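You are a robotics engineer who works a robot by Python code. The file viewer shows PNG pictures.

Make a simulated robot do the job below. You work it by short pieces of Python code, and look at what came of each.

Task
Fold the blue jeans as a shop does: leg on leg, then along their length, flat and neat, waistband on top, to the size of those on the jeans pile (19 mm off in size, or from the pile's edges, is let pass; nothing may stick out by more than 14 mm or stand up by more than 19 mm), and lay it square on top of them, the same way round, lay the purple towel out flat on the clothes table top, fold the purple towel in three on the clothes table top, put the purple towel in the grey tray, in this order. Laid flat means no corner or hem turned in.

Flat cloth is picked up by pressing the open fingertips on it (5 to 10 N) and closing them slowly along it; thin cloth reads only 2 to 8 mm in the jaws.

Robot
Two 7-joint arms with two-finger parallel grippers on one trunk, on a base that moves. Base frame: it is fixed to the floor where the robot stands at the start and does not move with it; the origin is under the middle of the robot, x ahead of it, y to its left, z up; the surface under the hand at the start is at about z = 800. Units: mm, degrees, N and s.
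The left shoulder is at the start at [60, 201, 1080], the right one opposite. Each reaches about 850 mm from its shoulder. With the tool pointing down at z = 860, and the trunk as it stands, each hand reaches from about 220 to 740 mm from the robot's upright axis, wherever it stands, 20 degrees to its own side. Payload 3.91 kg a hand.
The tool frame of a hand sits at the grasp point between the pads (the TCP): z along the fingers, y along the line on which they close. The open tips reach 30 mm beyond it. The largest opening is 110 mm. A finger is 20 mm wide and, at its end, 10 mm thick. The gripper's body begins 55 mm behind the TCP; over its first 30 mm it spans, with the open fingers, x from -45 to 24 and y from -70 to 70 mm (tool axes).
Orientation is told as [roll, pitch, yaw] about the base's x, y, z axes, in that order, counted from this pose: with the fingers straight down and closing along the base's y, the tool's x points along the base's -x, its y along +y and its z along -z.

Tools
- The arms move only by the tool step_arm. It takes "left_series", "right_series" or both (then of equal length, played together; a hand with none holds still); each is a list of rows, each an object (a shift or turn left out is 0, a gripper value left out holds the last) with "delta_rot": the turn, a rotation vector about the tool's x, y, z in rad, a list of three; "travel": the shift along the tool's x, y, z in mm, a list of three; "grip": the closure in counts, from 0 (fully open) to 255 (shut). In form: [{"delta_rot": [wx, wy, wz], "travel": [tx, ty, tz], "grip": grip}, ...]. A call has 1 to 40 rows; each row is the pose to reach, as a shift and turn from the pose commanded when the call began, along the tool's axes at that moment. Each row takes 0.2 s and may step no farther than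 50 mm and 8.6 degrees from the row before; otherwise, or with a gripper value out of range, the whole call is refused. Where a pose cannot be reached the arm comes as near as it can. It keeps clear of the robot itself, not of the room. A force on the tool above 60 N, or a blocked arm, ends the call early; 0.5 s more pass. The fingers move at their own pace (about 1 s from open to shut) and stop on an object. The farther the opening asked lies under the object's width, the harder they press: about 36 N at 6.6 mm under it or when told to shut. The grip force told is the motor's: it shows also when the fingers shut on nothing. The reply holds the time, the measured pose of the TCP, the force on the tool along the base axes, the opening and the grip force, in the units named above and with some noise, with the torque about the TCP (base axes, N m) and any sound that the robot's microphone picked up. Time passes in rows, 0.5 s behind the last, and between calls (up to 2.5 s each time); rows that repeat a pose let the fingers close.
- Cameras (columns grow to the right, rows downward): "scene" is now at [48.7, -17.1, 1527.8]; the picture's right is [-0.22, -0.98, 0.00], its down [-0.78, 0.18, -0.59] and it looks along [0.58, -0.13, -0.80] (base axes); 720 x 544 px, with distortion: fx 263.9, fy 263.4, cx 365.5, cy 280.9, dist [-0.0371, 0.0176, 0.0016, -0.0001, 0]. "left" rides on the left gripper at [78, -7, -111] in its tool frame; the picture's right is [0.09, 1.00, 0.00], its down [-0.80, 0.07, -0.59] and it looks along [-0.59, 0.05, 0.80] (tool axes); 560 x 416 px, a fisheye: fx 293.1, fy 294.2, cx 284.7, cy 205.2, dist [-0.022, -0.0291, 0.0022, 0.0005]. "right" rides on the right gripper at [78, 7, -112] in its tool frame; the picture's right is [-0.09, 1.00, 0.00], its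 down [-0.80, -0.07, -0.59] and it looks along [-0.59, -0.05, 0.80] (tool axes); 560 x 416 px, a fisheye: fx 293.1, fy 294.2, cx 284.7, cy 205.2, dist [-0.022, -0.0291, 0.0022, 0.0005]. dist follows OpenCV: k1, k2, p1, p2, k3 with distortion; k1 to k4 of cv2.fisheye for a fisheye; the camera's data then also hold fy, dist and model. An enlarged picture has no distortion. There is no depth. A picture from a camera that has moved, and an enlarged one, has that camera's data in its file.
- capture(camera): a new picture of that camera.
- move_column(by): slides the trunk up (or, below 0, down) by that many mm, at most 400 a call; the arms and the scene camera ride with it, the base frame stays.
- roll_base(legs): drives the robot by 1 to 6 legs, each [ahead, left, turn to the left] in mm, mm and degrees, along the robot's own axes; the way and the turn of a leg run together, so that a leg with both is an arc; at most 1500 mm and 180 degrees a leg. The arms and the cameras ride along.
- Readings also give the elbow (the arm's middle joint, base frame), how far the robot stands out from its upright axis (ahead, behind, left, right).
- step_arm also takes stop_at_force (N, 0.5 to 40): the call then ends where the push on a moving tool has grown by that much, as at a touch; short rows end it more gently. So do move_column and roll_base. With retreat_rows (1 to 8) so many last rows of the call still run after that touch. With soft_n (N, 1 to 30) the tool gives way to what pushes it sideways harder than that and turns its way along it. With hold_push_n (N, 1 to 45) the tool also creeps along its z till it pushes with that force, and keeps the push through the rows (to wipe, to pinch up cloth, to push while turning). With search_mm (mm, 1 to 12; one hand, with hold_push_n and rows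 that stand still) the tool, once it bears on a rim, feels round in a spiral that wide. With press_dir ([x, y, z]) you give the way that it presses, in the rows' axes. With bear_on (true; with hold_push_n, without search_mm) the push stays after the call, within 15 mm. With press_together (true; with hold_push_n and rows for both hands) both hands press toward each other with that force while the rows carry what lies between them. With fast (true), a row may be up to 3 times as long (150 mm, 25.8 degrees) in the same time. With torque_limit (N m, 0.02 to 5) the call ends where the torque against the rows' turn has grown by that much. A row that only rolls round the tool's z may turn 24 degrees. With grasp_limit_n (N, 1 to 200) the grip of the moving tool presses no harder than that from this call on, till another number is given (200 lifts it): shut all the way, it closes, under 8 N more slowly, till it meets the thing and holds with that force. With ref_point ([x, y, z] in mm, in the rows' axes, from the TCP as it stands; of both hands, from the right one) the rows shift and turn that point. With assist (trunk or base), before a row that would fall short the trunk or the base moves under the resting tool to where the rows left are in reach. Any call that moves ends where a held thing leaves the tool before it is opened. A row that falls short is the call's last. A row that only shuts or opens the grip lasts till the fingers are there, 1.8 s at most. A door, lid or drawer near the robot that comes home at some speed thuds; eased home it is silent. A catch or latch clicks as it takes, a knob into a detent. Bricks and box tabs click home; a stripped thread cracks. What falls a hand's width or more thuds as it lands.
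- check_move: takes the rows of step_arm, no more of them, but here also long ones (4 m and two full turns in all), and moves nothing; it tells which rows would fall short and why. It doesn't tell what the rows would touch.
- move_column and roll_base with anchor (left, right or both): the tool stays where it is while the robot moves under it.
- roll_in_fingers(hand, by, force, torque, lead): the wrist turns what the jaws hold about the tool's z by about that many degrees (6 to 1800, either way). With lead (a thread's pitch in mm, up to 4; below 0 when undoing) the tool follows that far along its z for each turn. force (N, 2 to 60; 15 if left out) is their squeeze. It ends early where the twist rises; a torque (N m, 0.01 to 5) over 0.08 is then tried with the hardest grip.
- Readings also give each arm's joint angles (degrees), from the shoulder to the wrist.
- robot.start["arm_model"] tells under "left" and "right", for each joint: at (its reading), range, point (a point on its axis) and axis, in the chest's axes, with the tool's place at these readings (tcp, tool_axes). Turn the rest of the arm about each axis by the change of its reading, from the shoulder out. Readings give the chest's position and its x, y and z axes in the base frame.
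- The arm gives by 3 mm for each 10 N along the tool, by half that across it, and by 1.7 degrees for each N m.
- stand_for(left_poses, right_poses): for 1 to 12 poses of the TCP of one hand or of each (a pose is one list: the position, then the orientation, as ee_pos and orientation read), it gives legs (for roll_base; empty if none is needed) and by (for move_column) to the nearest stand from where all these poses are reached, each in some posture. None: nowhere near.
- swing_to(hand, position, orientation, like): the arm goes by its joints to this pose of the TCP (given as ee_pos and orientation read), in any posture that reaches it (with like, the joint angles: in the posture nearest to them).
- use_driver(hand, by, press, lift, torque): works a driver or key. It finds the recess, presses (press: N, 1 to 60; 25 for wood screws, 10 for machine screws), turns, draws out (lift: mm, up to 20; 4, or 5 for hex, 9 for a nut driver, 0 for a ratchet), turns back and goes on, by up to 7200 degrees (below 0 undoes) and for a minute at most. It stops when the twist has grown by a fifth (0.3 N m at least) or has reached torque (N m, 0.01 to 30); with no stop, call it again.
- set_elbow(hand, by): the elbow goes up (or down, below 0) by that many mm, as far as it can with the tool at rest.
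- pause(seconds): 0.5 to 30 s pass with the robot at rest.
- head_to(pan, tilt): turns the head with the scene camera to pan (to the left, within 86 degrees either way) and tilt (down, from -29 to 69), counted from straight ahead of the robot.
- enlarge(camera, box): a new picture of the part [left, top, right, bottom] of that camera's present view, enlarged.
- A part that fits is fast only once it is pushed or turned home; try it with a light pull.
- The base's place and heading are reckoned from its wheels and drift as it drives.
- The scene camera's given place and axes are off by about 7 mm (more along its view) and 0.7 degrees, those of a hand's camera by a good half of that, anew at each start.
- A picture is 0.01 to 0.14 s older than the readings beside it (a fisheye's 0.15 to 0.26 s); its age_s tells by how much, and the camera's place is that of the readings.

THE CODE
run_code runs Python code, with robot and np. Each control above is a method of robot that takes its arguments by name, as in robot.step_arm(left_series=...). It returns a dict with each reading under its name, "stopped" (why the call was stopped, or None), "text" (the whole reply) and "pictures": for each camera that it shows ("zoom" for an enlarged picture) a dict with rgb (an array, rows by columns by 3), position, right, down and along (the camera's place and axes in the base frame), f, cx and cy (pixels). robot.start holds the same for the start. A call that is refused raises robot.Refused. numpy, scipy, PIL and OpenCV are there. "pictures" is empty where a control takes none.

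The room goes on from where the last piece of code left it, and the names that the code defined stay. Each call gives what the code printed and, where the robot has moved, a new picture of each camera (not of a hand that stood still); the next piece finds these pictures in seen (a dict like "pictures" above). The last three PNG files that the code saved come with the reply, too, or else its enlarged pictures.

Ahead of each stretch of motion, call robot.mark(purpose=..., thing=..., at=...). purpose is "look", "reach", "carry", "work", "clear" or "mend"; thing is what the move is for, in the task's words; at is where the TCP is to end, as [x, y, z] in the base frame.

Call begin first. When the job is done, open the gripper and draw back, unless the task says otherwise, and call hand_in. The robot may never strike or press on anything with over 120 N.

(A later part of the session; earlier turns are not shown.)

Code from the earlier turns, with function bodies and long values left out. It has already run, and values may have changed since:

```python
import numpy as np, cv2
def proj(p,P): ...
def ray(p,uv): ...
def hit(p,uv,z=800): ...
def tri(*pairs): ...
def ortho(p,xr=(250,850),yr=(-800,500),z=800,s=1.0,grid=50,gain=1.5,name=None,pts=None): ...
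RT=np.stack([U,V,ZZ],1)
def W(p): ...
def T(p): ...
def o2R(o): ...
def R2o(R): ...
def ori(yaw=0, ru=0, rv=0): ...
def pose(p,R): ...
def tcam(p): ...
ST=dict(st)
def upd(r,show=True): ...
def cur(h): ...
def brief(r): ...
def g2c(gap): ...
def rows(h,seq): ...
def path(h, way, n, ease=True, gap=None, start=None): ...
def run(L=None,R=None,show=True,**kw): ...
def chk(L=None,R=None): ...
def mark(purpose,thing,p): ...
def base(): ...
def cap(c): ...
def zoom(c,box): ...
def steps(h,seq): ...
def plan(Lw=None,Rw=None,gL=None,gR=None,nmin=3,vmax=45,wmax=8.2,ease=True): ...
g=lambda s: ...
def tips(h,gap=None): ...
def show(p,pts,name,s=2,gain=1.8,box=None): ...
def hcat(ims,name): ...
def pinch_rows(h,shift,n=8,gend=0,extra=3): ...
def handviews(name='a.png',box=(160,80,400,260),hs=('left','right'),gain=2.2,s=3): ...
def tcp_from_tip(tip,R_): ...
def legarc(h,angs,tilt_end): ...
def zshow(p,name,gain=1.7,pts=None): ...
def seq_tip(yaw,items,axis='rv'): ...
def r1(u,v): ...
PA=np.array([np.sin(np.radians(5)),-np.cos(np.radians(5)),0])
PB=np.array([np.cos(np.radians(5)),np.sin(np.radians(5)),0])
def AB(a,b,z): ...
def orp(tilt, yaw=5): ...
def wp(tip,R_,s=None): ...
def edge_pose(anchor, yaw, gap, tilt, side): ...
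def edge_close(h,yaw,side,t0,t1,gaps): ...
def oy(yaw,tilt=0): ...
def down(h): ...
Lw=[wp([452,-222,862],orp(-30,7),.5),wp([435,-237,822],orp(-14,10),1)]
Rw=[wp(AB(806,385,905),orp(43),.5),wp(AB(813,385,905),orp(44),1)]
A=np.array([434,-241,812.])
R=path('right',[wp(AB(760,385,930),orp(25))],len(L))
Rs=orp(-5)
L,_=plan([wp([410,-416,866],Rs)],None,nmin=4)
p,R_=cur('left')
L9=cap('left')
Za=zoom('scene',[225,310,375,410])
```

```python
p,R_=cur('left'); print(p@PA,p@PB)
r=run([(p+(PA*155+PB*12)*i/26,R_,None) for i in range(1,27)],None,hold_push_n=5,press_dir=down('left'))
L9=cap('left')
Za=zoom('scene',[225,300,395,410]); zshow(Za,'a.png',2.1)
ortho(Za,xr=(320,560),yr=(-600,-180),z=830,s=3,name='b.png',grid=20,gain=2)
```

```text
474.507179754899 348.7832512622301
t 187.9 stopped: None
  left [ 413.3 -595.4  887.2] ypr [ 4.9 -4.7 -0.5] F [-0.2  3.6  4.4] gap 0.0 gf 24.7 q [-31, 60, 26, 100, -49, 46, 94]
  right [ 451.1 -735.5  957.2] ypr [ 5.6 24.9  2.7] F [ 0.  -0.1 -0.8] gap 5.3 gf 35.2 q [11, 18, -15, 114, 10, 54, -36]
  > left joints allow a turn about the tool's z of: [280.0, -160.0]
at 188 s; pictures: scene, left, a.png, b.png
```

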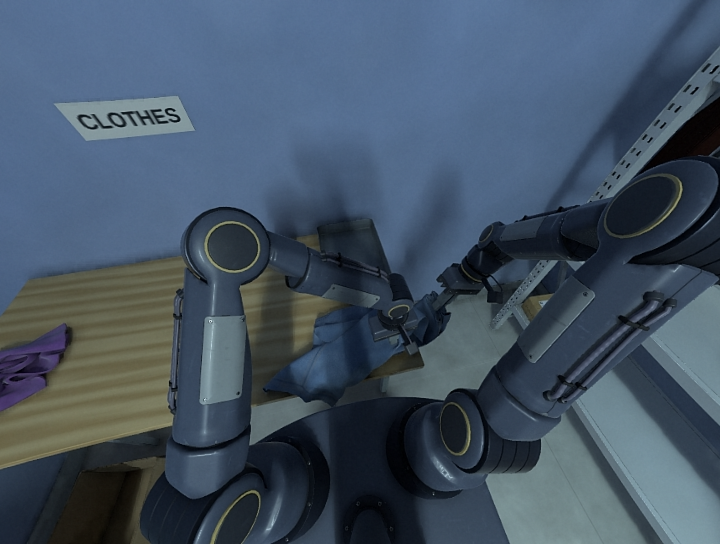

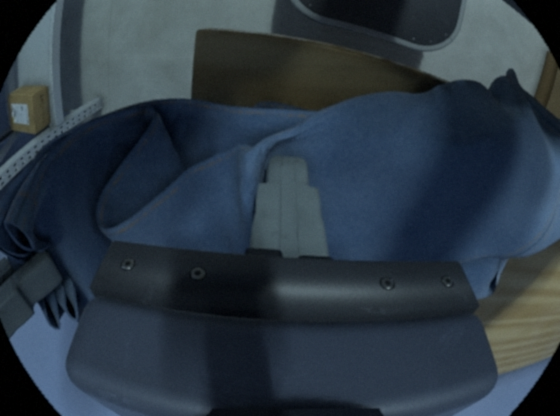

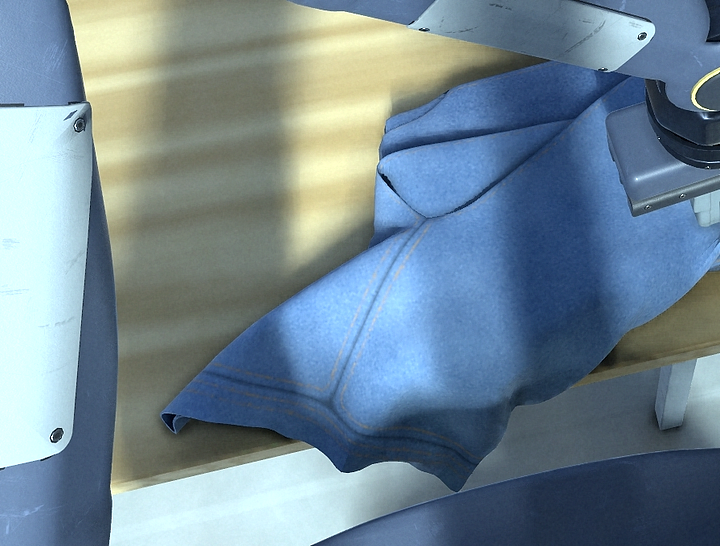

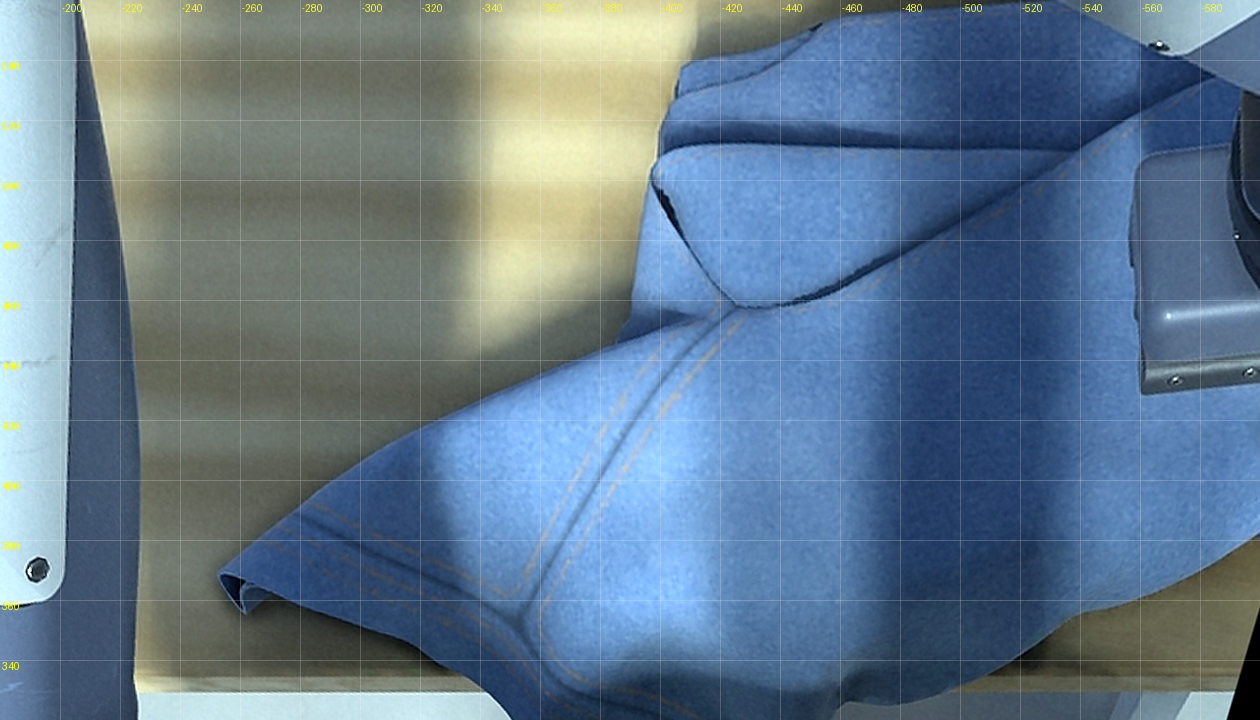

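```python
mark('mend','blue jeans, lift by the hems',tcp_from_tip([490,-300,1430],orp(70,0)))
Lw=[(np.array([410,-560,960.]),ori(0),.15),(np.array([410,-330,1010.]),ori(-35),.55),(np.array([430,-30,1030.]),ori(-80),1)]
Rw=[wp([455,-715,975],orp(25),.2),wp([462,-640,1100],orp(32),.55),wp([470,-540,1200],orp(42,3),1)]
L,R=plan(Lw,Rw,gL=lambda s:36*min(1,2*s),nmin=22); print(len(L)); chk(L,R)
R2=path('right',[wp([482,-420,1330],orp(58,0),.55),wp([490,-330,1430],orp(70,0),1)],16,start=R[-1][:2]); chk(None,R+R2)
r=run(L,R)
```

```text
25
every row is in reach
Traceback (most recent call last):
  File "code65", line 6, in <module>
    R2=path('right',[wp([482,-420,1330],orp(58,0),.55),wp([490,-330,1430],orp(70,0),1)],16,start=R[-1][:2]); chk(None,R+R2)
                                                                                                             ~~~^^^^^^^^^^^
  File "code8", line 49, in chk
    print(robot.check_move(**a)['text'])
          ~~~~~~~~~~~~~~~~^^^^^
Refused: the rows must be a list of 1 to 40 entries
at 189 s; pictures: scene
```

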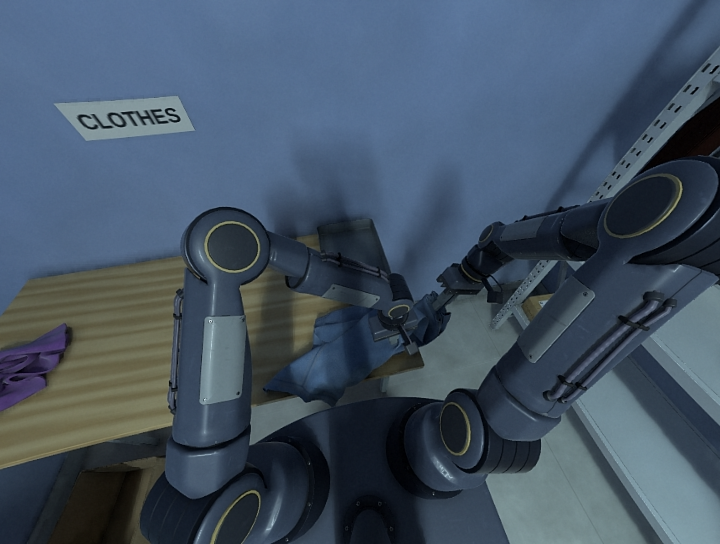

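```python
Lw=[(np.array([410,-565,950.]),ori(0),.08),(np.array([410,-330,1010.]),ori(-30),.32),(np.array([430,-30,1030.]),ori(-80),.7),(np.array([430,-28,1030.]),ori(-80),1)]
Rw=[wp([454,-718,960],orp(25),.1),wp([462,-650,1085],orp(31),.32),wp([472,-530,1220],orp(44,3),.58),wp([484,-410,1345],orp(60,0),.82),wp([490,-330,1432],orp(70,0),1)]
L,R=plan(Lw,Rw,gL=lambda s:36*min(1,3*s),nmin=34,vmax=48); print(len(L)); chk(L,R)
```

```text
37
every row is in reach
at 189 s; pictures: scene
```

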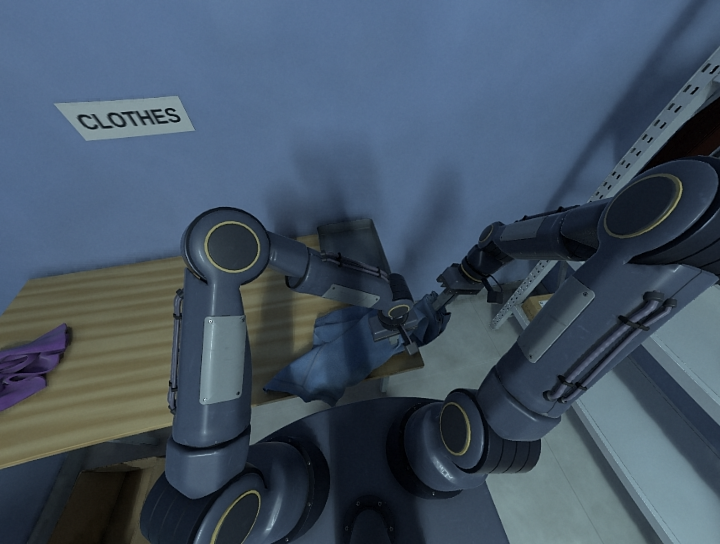

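```python
L,R=plan(Lw,Rw,gL=lambda s:0 if s<.12 else 36,nmin=37,vmax=48)
r=run(L,R)
```

```text
t 197.4 stopped: None
  left [ 430.1  -28.2 1025.9] ypr [-79.8  -0.2   0.2] F [-0.1 -0.6  0. ] gap 36.1 gf 0.0 q [52, 6, 24, 107, -23, 60, -98]
  right [ 489.2 -357.7 1441.4] ypr [ 0.  70.  -0.2] F [-0.1 -0.1 -2.5] gap 5.0 gf 34.5 q [-27, 19, 13, 62, 36, 68, 34]
  > left joints allow a turn about the tool's z of: [70.0, -270.0]
  > right joints allow a turn about the tool's z of: [140.0, -240.0]
at 197 s; pictures: scene, right, left
```

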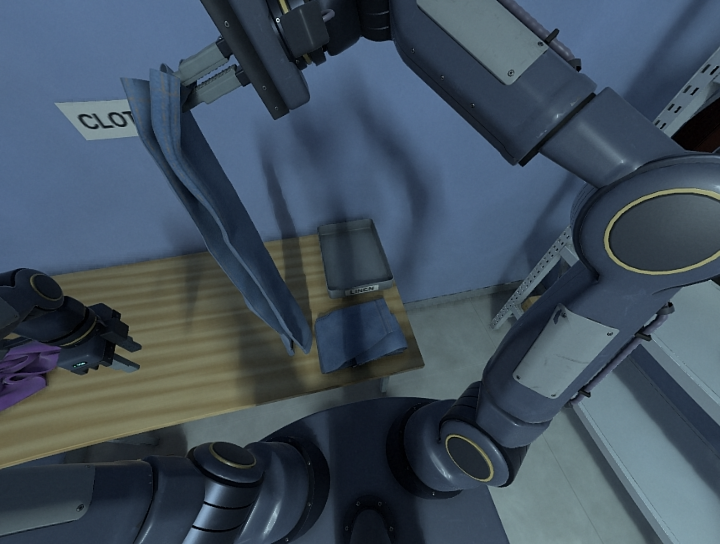

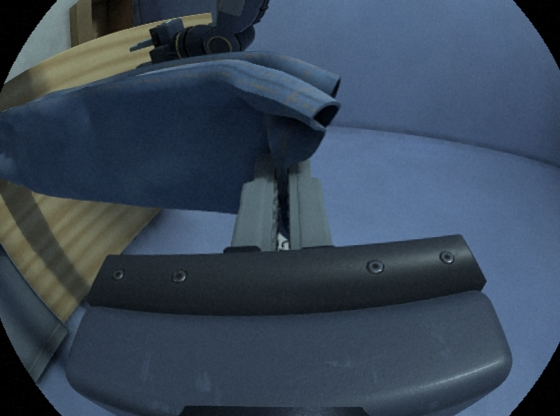

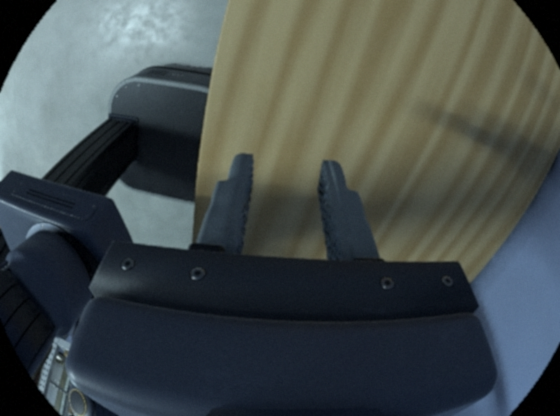

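```python
Za=zoom('scene',[220,250,330,370]); zshow(Za,'a.png',2.2)
Zb=zoom('scene',[100,50,260,200]); zshow(Zb,'b.png',1.8)
Zs=zoom('scene',[305,285,425,385]); ortho(Zs,xr=(330,600),yr=(-690,-360),z=848,s=2.6,name='c.png',grid=20,gain=1.8)
```

```text
at 201 s; pictures: a.png, b.png, c.png
```

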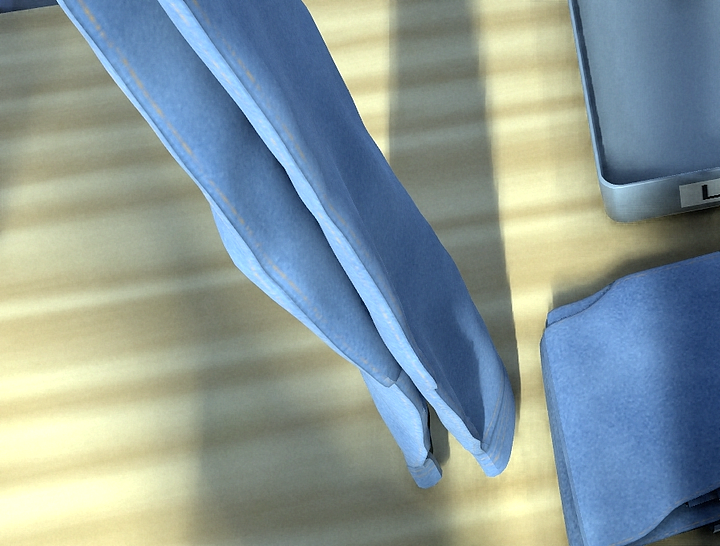

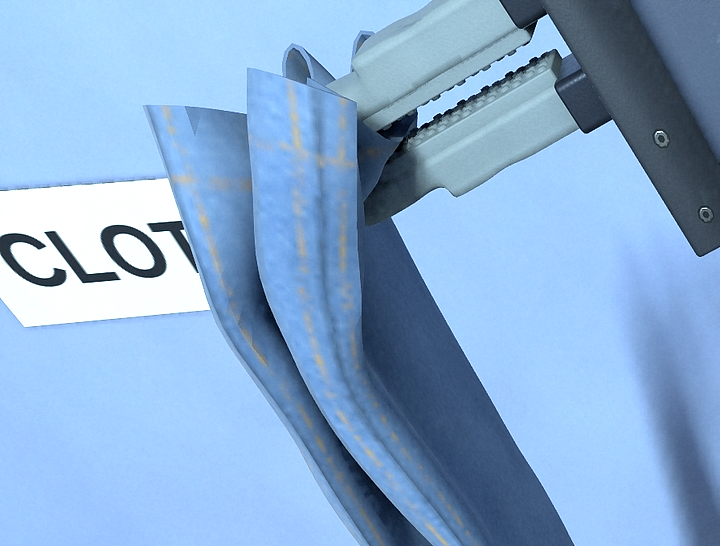

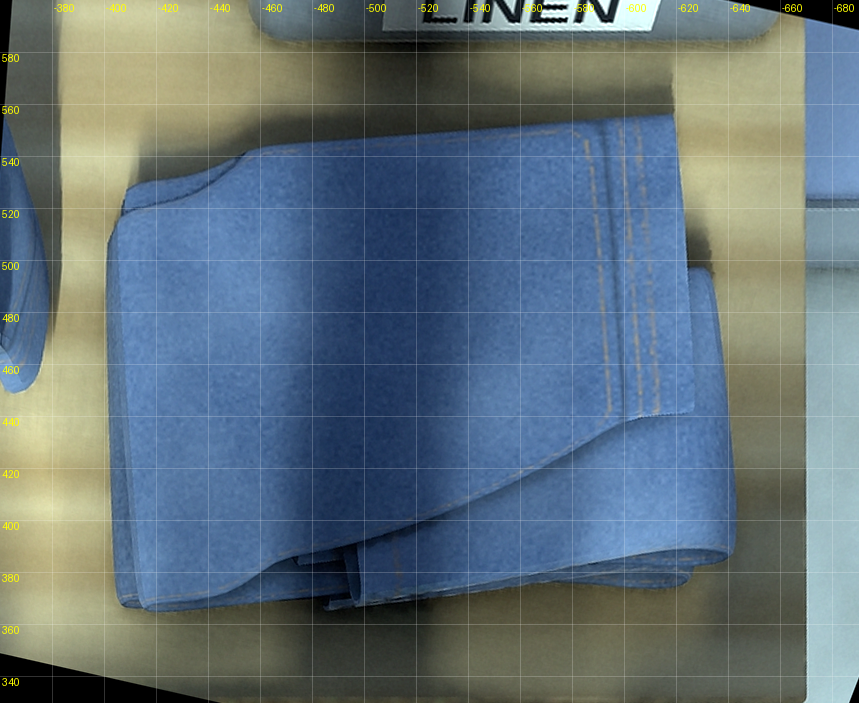

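```python
mark('mend','blue jeans, lay along the pile',tcp_from_tip([453,-735,930],orp(45)))
R=path('right',[wp([454,-62,1428],orp(86,0))],18); print(steps('right',R))
way=[wp([451,-95,1380],orp(86,0),.12),wp([449,-185,1295],orp(82,0),.32),wp([449,-330,1170],orp(72,1),.62),wp([450,-500,1055],orp(60,3),1)]
R2=path('right',way,22,start=R[-1][:2]); chk(None,R+R2)
```

```text
[np.float64(25.13033504547111), np.float64(1.4986681971520406)]
every row is in reach
at 201 s; pictures: scene
```

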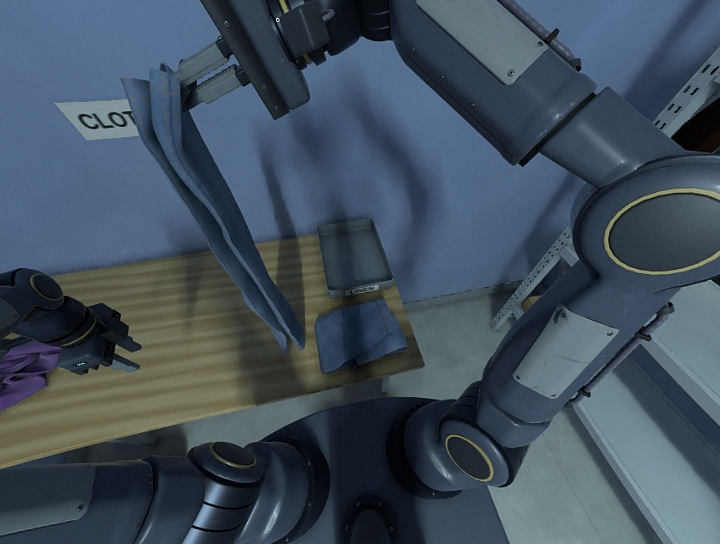

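```python
L=path('left',[(np.array([430,125,1000.]),ori(-80))],11); L+=[L[-1]]*(len(R)-len(L))
r=run(L,R,show=False)
way=[wp([451,-95,1380],orp(86,0),.14),wp([449,-185,1295],orp(82,0),.36),wp([449,-330,1170],orp(72,1),.66),wp([450,-490,1060],orp(60,3),1)]
R2=path('right',way,26); print(steps('right',R2))
r=run(None,R2)
Za=zoom('scene',[180,270,380,420]); zshow(Za,'a.png',2.2)
```

```text
[np.float64(41.771729264509254), np.float64(2.181577062033038)]
t 213.9 stopped: None
  left [430.5 124.5 999.3] ypr [-80.2  -0.   -0.3] F [ 0.1 -0.2  0.3] gap 36.1 gf 0.0 q [64, 20, 21, 84, -24, 64, -117]
  right [ 448.6 -515.2 1073.5] ypr [ 5.5 60.3  5.1] F [ 0.1  0.3 -1.2] gap 5.0 gf 33.7 q [27, 17, 30, 121, 41, 54, -28]
  > right joints allow a turn about the tool's z of: [200.0, -240.0]
at 214 s; pictures: scene, right, left, a.png
```

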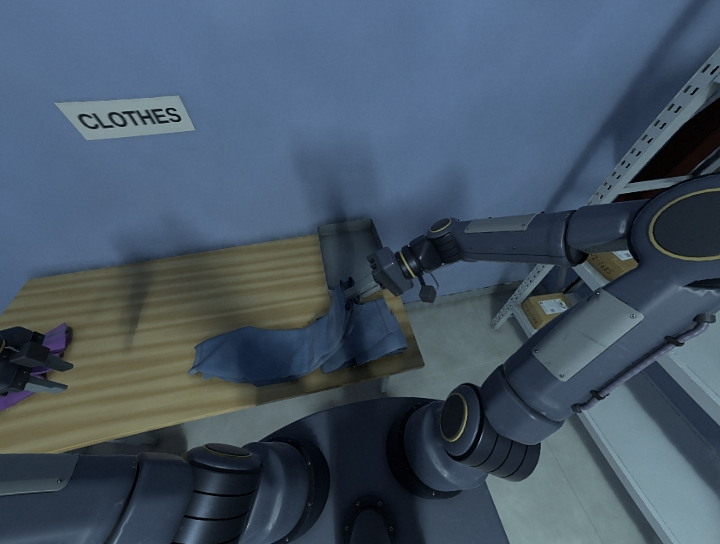

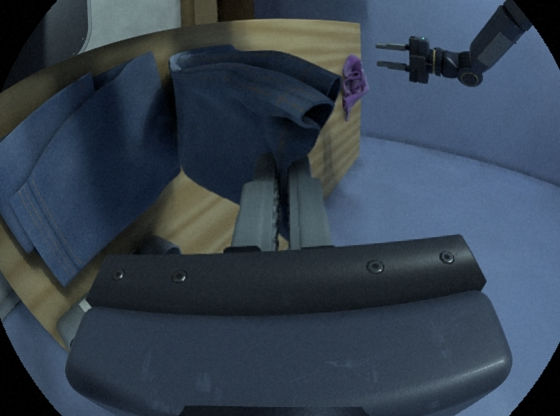

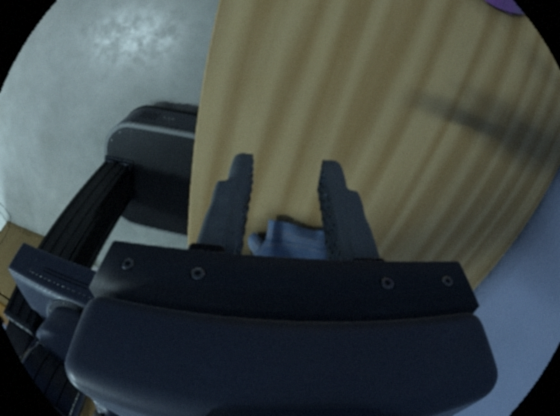

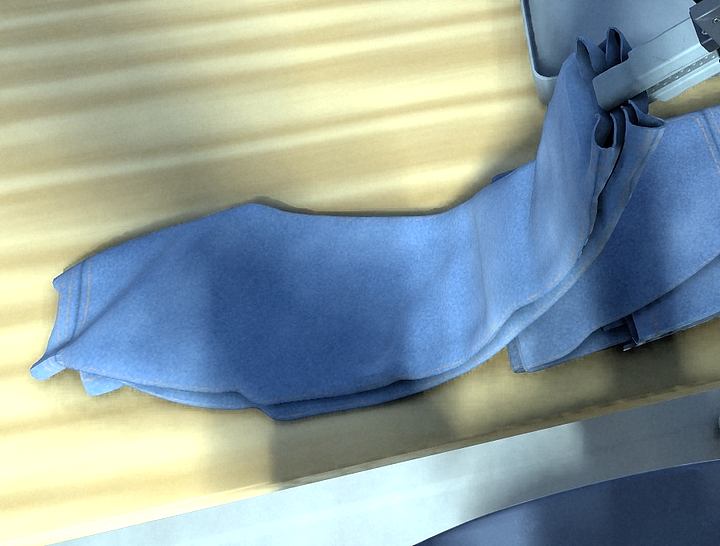

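```python
Za=zoom('scene',[180,315,300,400]); zshow(Za,'a.png',2.0)
ortho(Za,xr=(340,600),yr=(-360,-20),z=810,s=3,name='b.png',grid=20,gain=1.8)
Zc=zoom('left',[230,190,340,270]); zshow(Zc,'c.png',2)
```

```text
at 214 s; pictures: a.png, b.png, c.png
```

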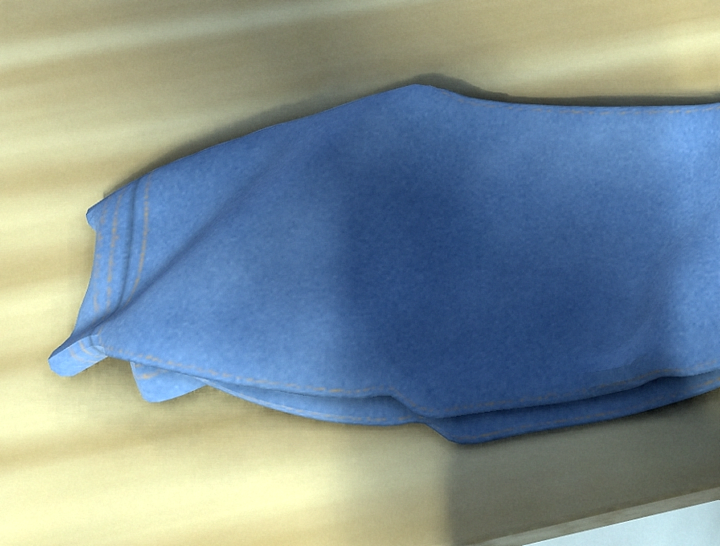

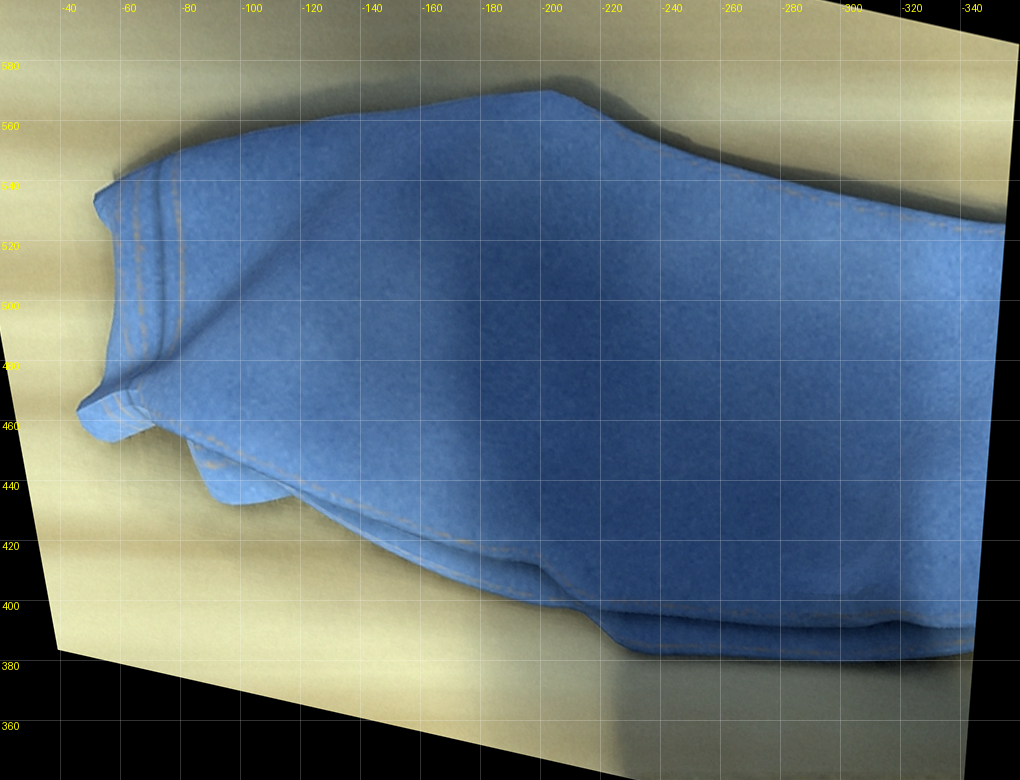

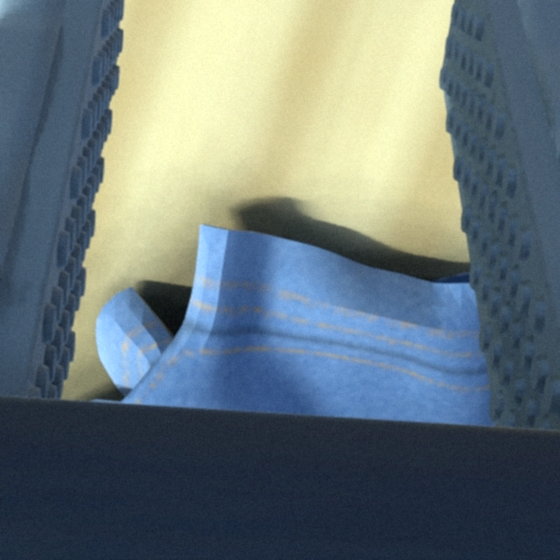

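```python
way=[wp([449,-620,985],orp(54,4),.5),wp([450,-730,925],orp(48,5),1)]
R=path('right',way,20); r=run(None,R)
Za=zoom('scene',[205,290,455,410]); zshow(Za,'a.png',2.1)
ortho(Za,xr=(330,590),yr=(-690,-100),z=812,s=2.4,name='b.png',grid=20,gain=1.9)
```

```text
t 218.5 stopped: None
  left [430.5 124.2 999.5] ypr [-80.2  -0.   -0.3] F [ 0.3 -0.4  0.2] gap 36.1 gf 0.0 q [64, 20, 21, 84, -24, 64, -117]
  right [ 452.5 -752.3  946.4] ypr [ 7.3 47.6  5.3] F [ 0.2  1.3 -0.9] gap 5.0 gf 34.0 q [46, 28, 12, 104, 16, 68, -48]
  > right joints allow a turn about the tool's z of: [260.0, -200.0]
at 219 s; pictures: scene, right, a.png, b.png
```

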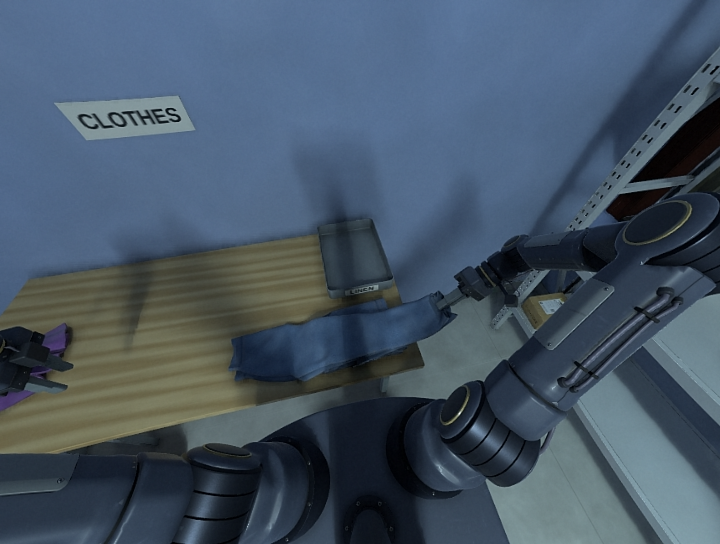

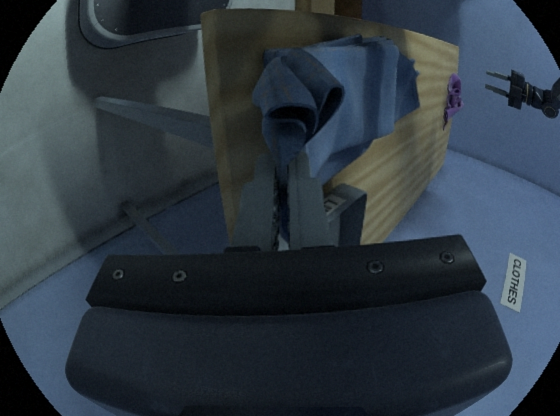

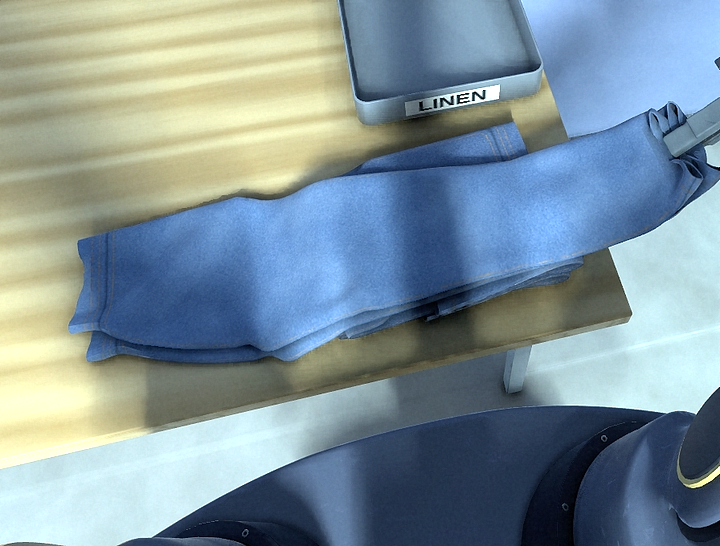

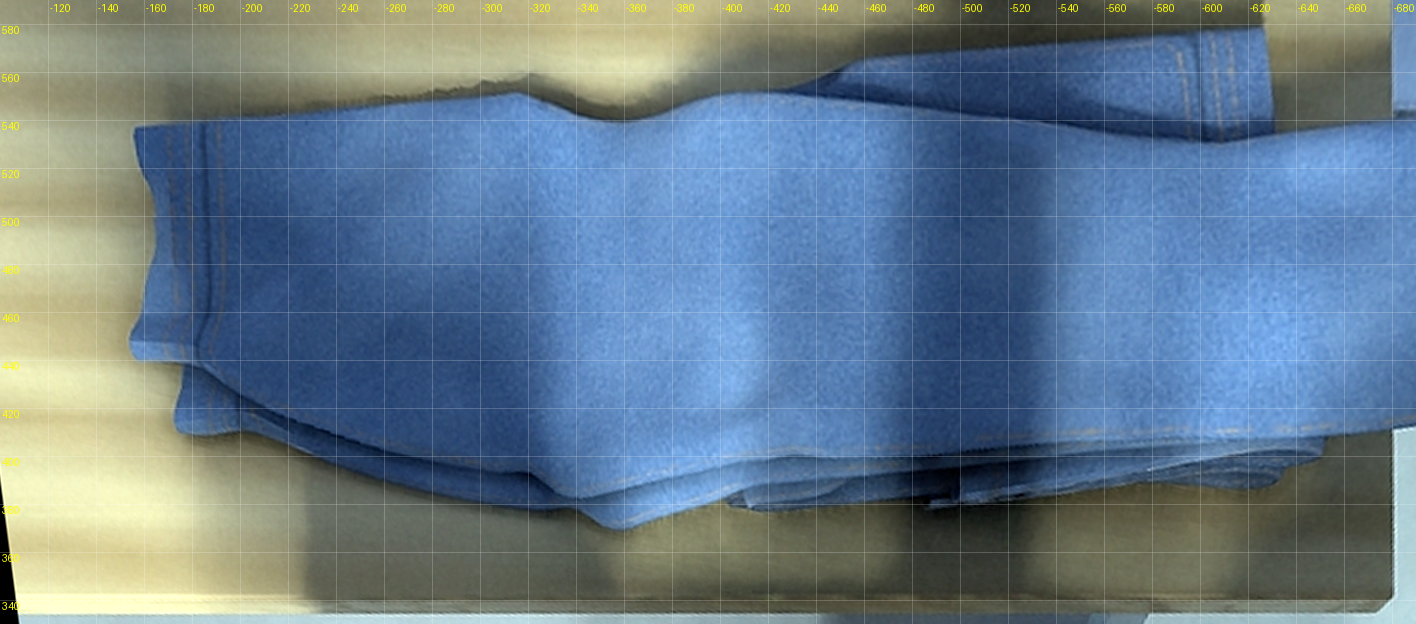

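```python
mark('mend','blue jeans, even the legs',tcp_from_tip(AB(630,388,866),orp(-47)))
Rw=[wp(AB(680,386,965),orp(0),.5),wp(AB(600,388,873),orp(-47),1)]
Lw=[(np.array([455,-60,930.]),ori(-25),.7),(np.array([465,-120,905.]),ori(3),1)]
L,R=plan(Lw,Rw,gL=lambda s:36+34*min(1,2*s),nmin=18); print(len(R)); chk(L,R); run(L,R,show=False)
Za=zoom('scene',[215,305,345,400]); I0=zshow(Za,None,2.1)
p,R_=cur('right')
r=run(None,[(p+[0,0,-2.5*min(i,2)],R_,None) for i in range(1,7)],hold_push_n=6,press_dir=down('right'))
print(tips('right').round(1)[[4,5]])
p,R_=cur('right')
r=run(None,[(p+PA*4*i,R_,None) for i in range(1,7)],hold_push_n=6,press_dir=down('right'))
Za=zoom('scene',[215,305,345,400]); hcat([I0,zshow(Za,None,2.1)],'a.png')
L9=cap('left')
ortho(L9,xr=(340,580),yr=(-400,-100),z=810,s=3,name='b.png',grid=20,gain=2,pts=tips('left'))
```

```text
20
every row is in reach
t 224.5 stopped: None
  left [ 464.9 -119.7  904.6] ypr [ 2.9 -0.1  0.4] F [ 0.  -0.2  0.4] gap 70.0 gf 0.1 q [26, 23, 8, 117, -36, 40, 12]
  right [ 436.8 -541.6  886.6] ypr [  7.5 -47.   -5.7] F [-0.9  0.4  7. ] gap 4.8 gf 33.0 q [-34, 61, 7, 109, -56, 78, 83]
  > right joints allow a turn about the tool's z of: [150.0, -270.0]
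[[ 448.6 -561.   864.5]
 [ 448.1 -554.3  857.2]]
t 226.2 stopped: None
  left [ 465.  -119.5  904.6] ypr [ 2.9 -0.1  0.4] F [ 0.  -0.1  0.3] gap 70.0 gf 0.1 q [26, 23, 8, 117, -36, 40, 12]
  right [ 438.5 -564.2  886.5] ypr [  7.5 -46.7  -5.6] F [-0.5  3.3  5.1] gap 4.8 gf 33.4 q [-32, 59, 6, 112, -58, 76, 83]
  > right joints allow a turn about the tool's z of: [160.0, -260.0]
at 226 s; pictures: scene, right, left, a.png, b.png
```

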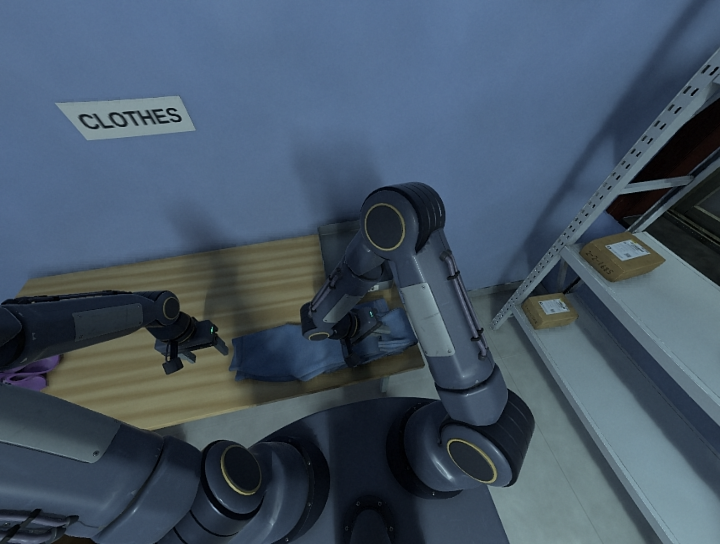

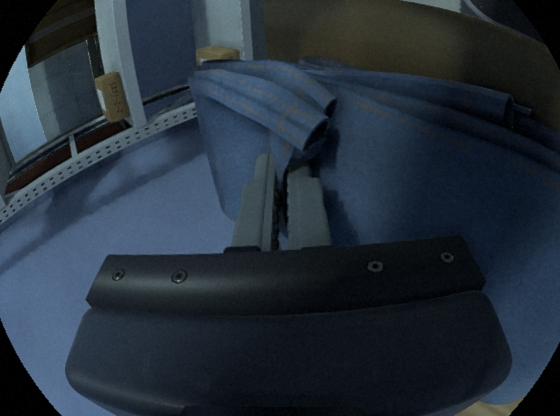

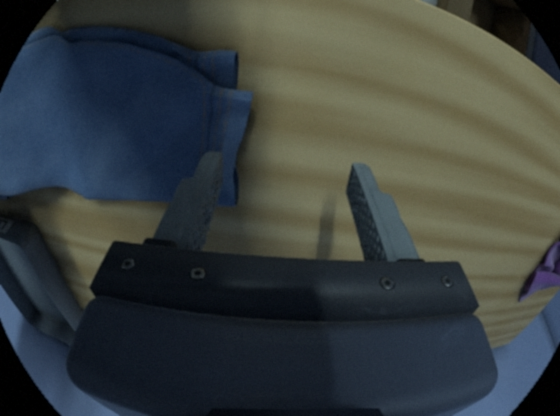

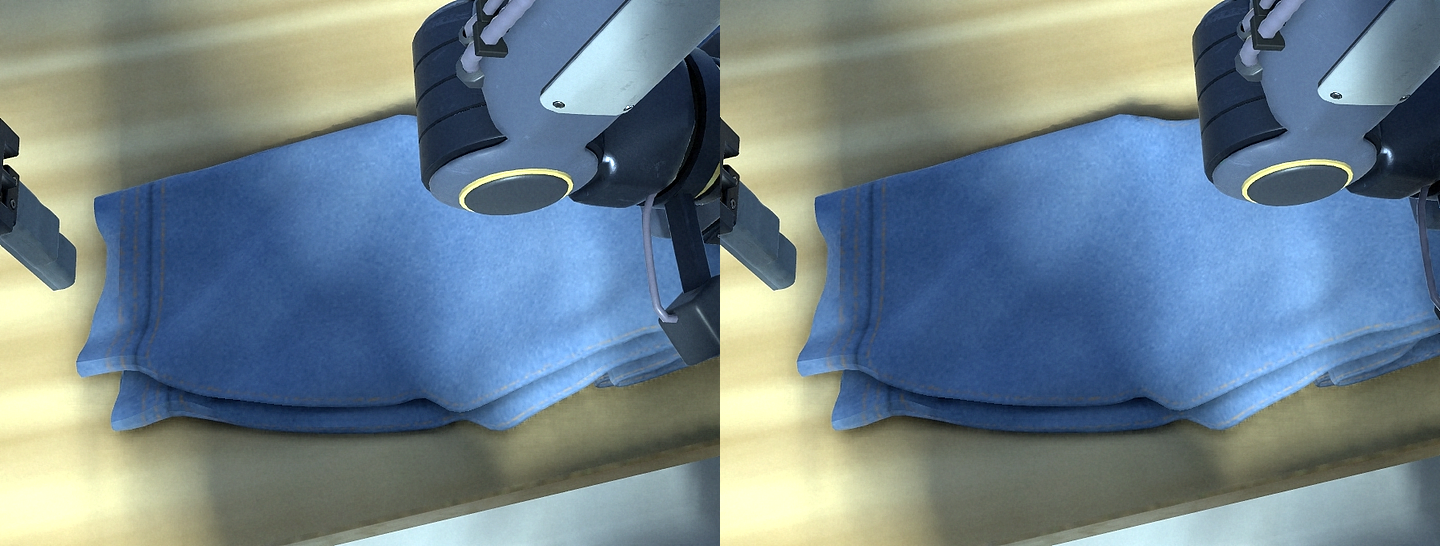

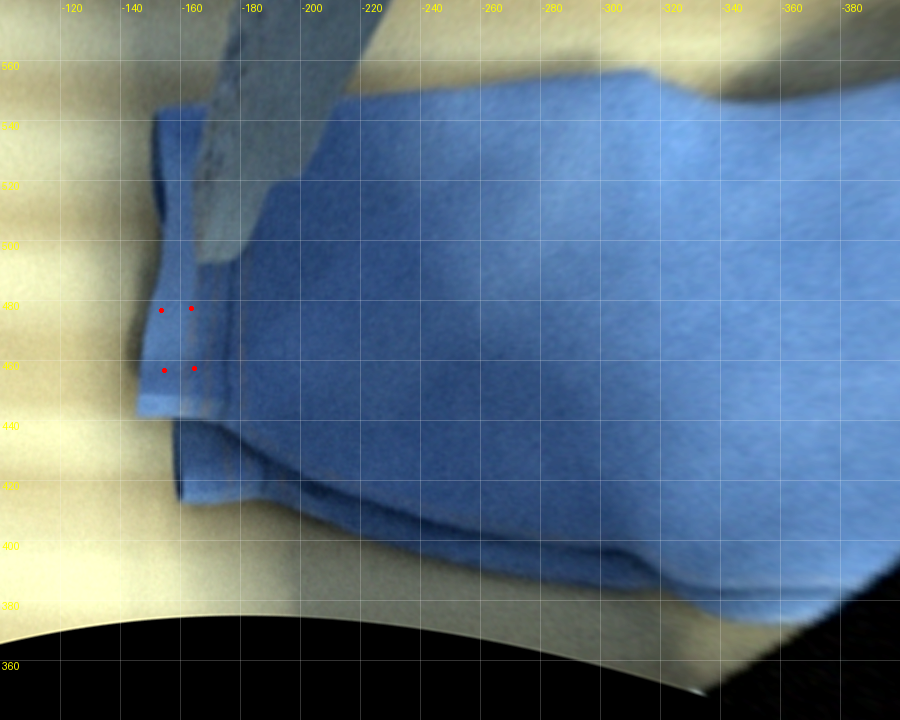

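```python
mark('reach','blue jeans, waistband',[479,-180,833])
A0=np.array([481,-214,805.8])
p1,R1_=edge_pose(A0+[0,0,12],3,70,3.7,1)
Lw=[(p1+[-3,8,30],oy(3,-3),.65),(p1,R1_,1)]
Rw=[wp(AB(640,386,905),orp(-35),.3),wp(AB(720,385,945),orp(10),1)]
L,R=plan(Lw,Rw,nmin=10); run(L,R,show=False)
r=run([(p1,R1_,None)]*8,None,hold_push_n=11); print(tips('left').round(1)[[0,4,5]],r['left_ft_torque'])
Zc=zoom('left',[170,50,410,250]); I0=zshow(Zc,'b.png',2.4)
```

```text
t 232.0 stopped: None
  left [ 479.8 -177.6  832.7] ypr [ 3.  -3.5 -0.1] F [-1.3  0.2 10.8] gap 70.0 gf 0.1 q [19, 37, 4, 117, -42, 27, 24]
  right [ 446.7 -690.7  972. ] ypr [5.1 9.9 1. ] F [ 0.3  0.2 -0.6] gap 4.8 gf 33.4 q [20, 13, 14, 121, -18, 48, 2]
  > left joints allow a turn about the tool's z of: [220.0, -240.0]
[[ 491.7 -213.8  804.9]
 [ 488.  -144.   800.6]
 [ 487.5 -134.   800. ]] [0.02, -0.02, -0.02]
at 232 s; pictures: scene, right, left, b.png
```

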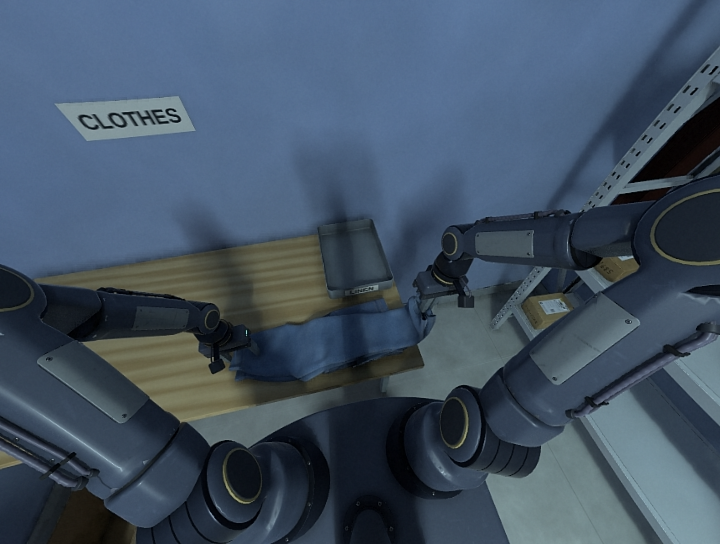

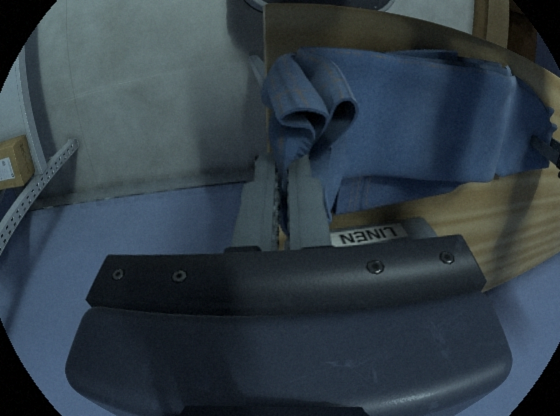

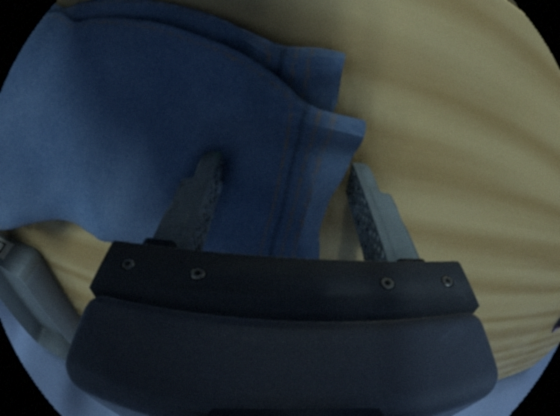

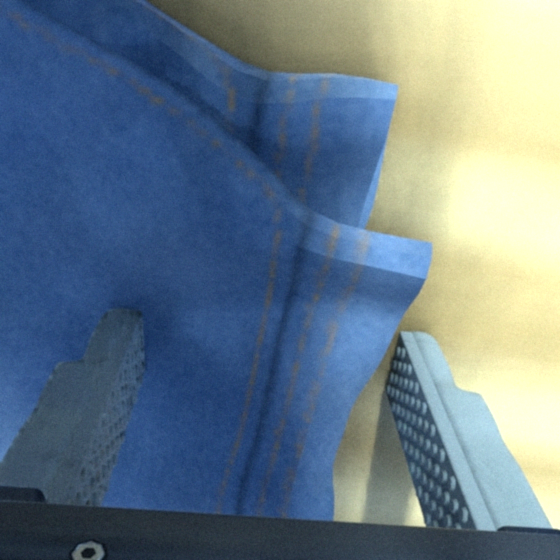

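```python
def edge_close2(h,yaw,side,dh,gaps,cap_=10,gmin=10):
    p,R_=cur(h); Rt=RT.T@R_; g0=ST[h+'_finger_gap']
    A=p-Rt[:,1]*side*g0/2+Rt[:,2]*30
    return [edge_pose(A,yaw,max(g,gmin),min(cap_,np.degrees(np.arcsin(dh/(max(g,gmin)+10)))),side)+(g,) for g in gaps]
L=edge_close2('left',3,1,4.9,[65,60,55,50,45,40,36,32,28,24,20,16,11,5,0,0,0,0])
r=run(L,None,hold_push_n=11)
Zc=zoom('left',[170,10,410,250]); I0=zshow(Zc,'b.png',2.4)
Za=zoom('scene',[215,320,305,400]); zshow(Za,'a.png',2.1)
```

```text
t 235.8 stopped: None
  left [ 481.5 -203.1  833.9] ypr [  3.4 -10.1  -0.8] F [ 0.1  2.9 11.1] gap 11.2 gf 35.4 q [24, 38, 10, 117, -36, 26, 20]
  right [ 446.8 -690.5  972.2] ypr [5.1 9.9 1. ] F [ 0.2  0.  -0.5] gap 4.8 gf 33.1 q [20, 13, 14, 121, -18, 48, 2]
  > left joints allow a turn about the tool's z of: [220.0, -240.0]
at 236 s; pictures: scene, left, b.png, a.png
```

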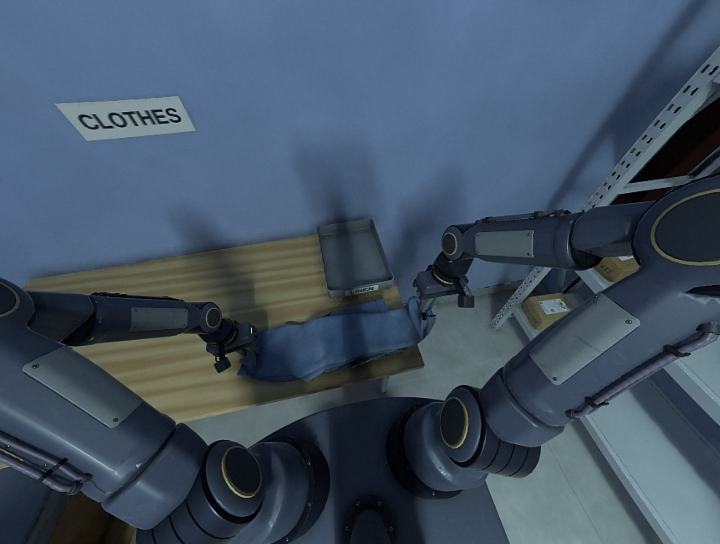

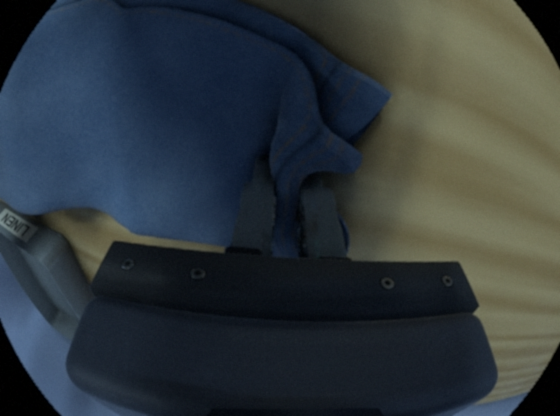

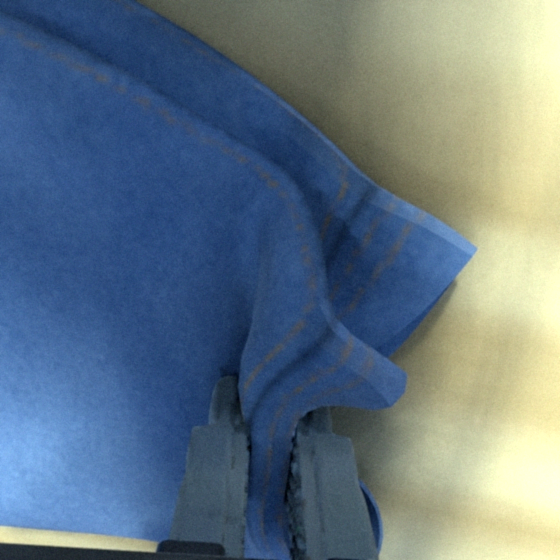

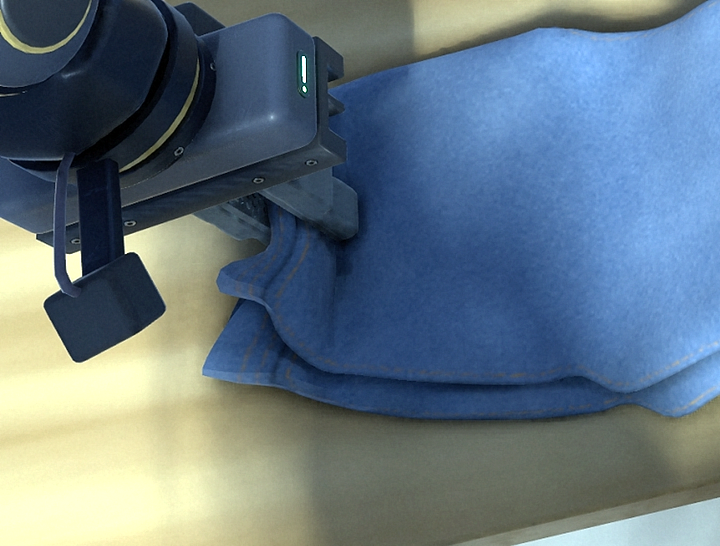

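```python
mark('carry','blue jeans, along the pile',tcp_from_tip(AB(262,446,880),orp(-25)))
L,_=plan([wp([478,-214,850],oy(4,-14))],None,nmin=8)
r=run(L+[L[-1]],None)
Zc=zoom('left',[170,10,410,250]); I0=zshow(Zc,'b.png',2.4)
Za=zoom('scene',[205,315,305,400]); zshow(Za,'a.png',2.1)
```

```text
t 237.7 stopped: None
  left [ 476.9 -208.   875.7] ypr [  3.8 -13.9  -0.8] F [ 0.  -0.2 -0.1] gap 10.4 gf 36.1 q [30, 31, 18, 118, -28, 32, 13]
  right [ 446.9 -690.5  972.3] ypr [5.1 9.9 1. ] F [ 0.3 -0.  -0.5] gap 4.8 gf 34.0 q [20, 13, 14, 121, -18, 48, 2]
  > left joints allow a turn about the tool's z of: [220.0, -240.0]
at 238 s; pictures: scene, left, b.png, a.png
```

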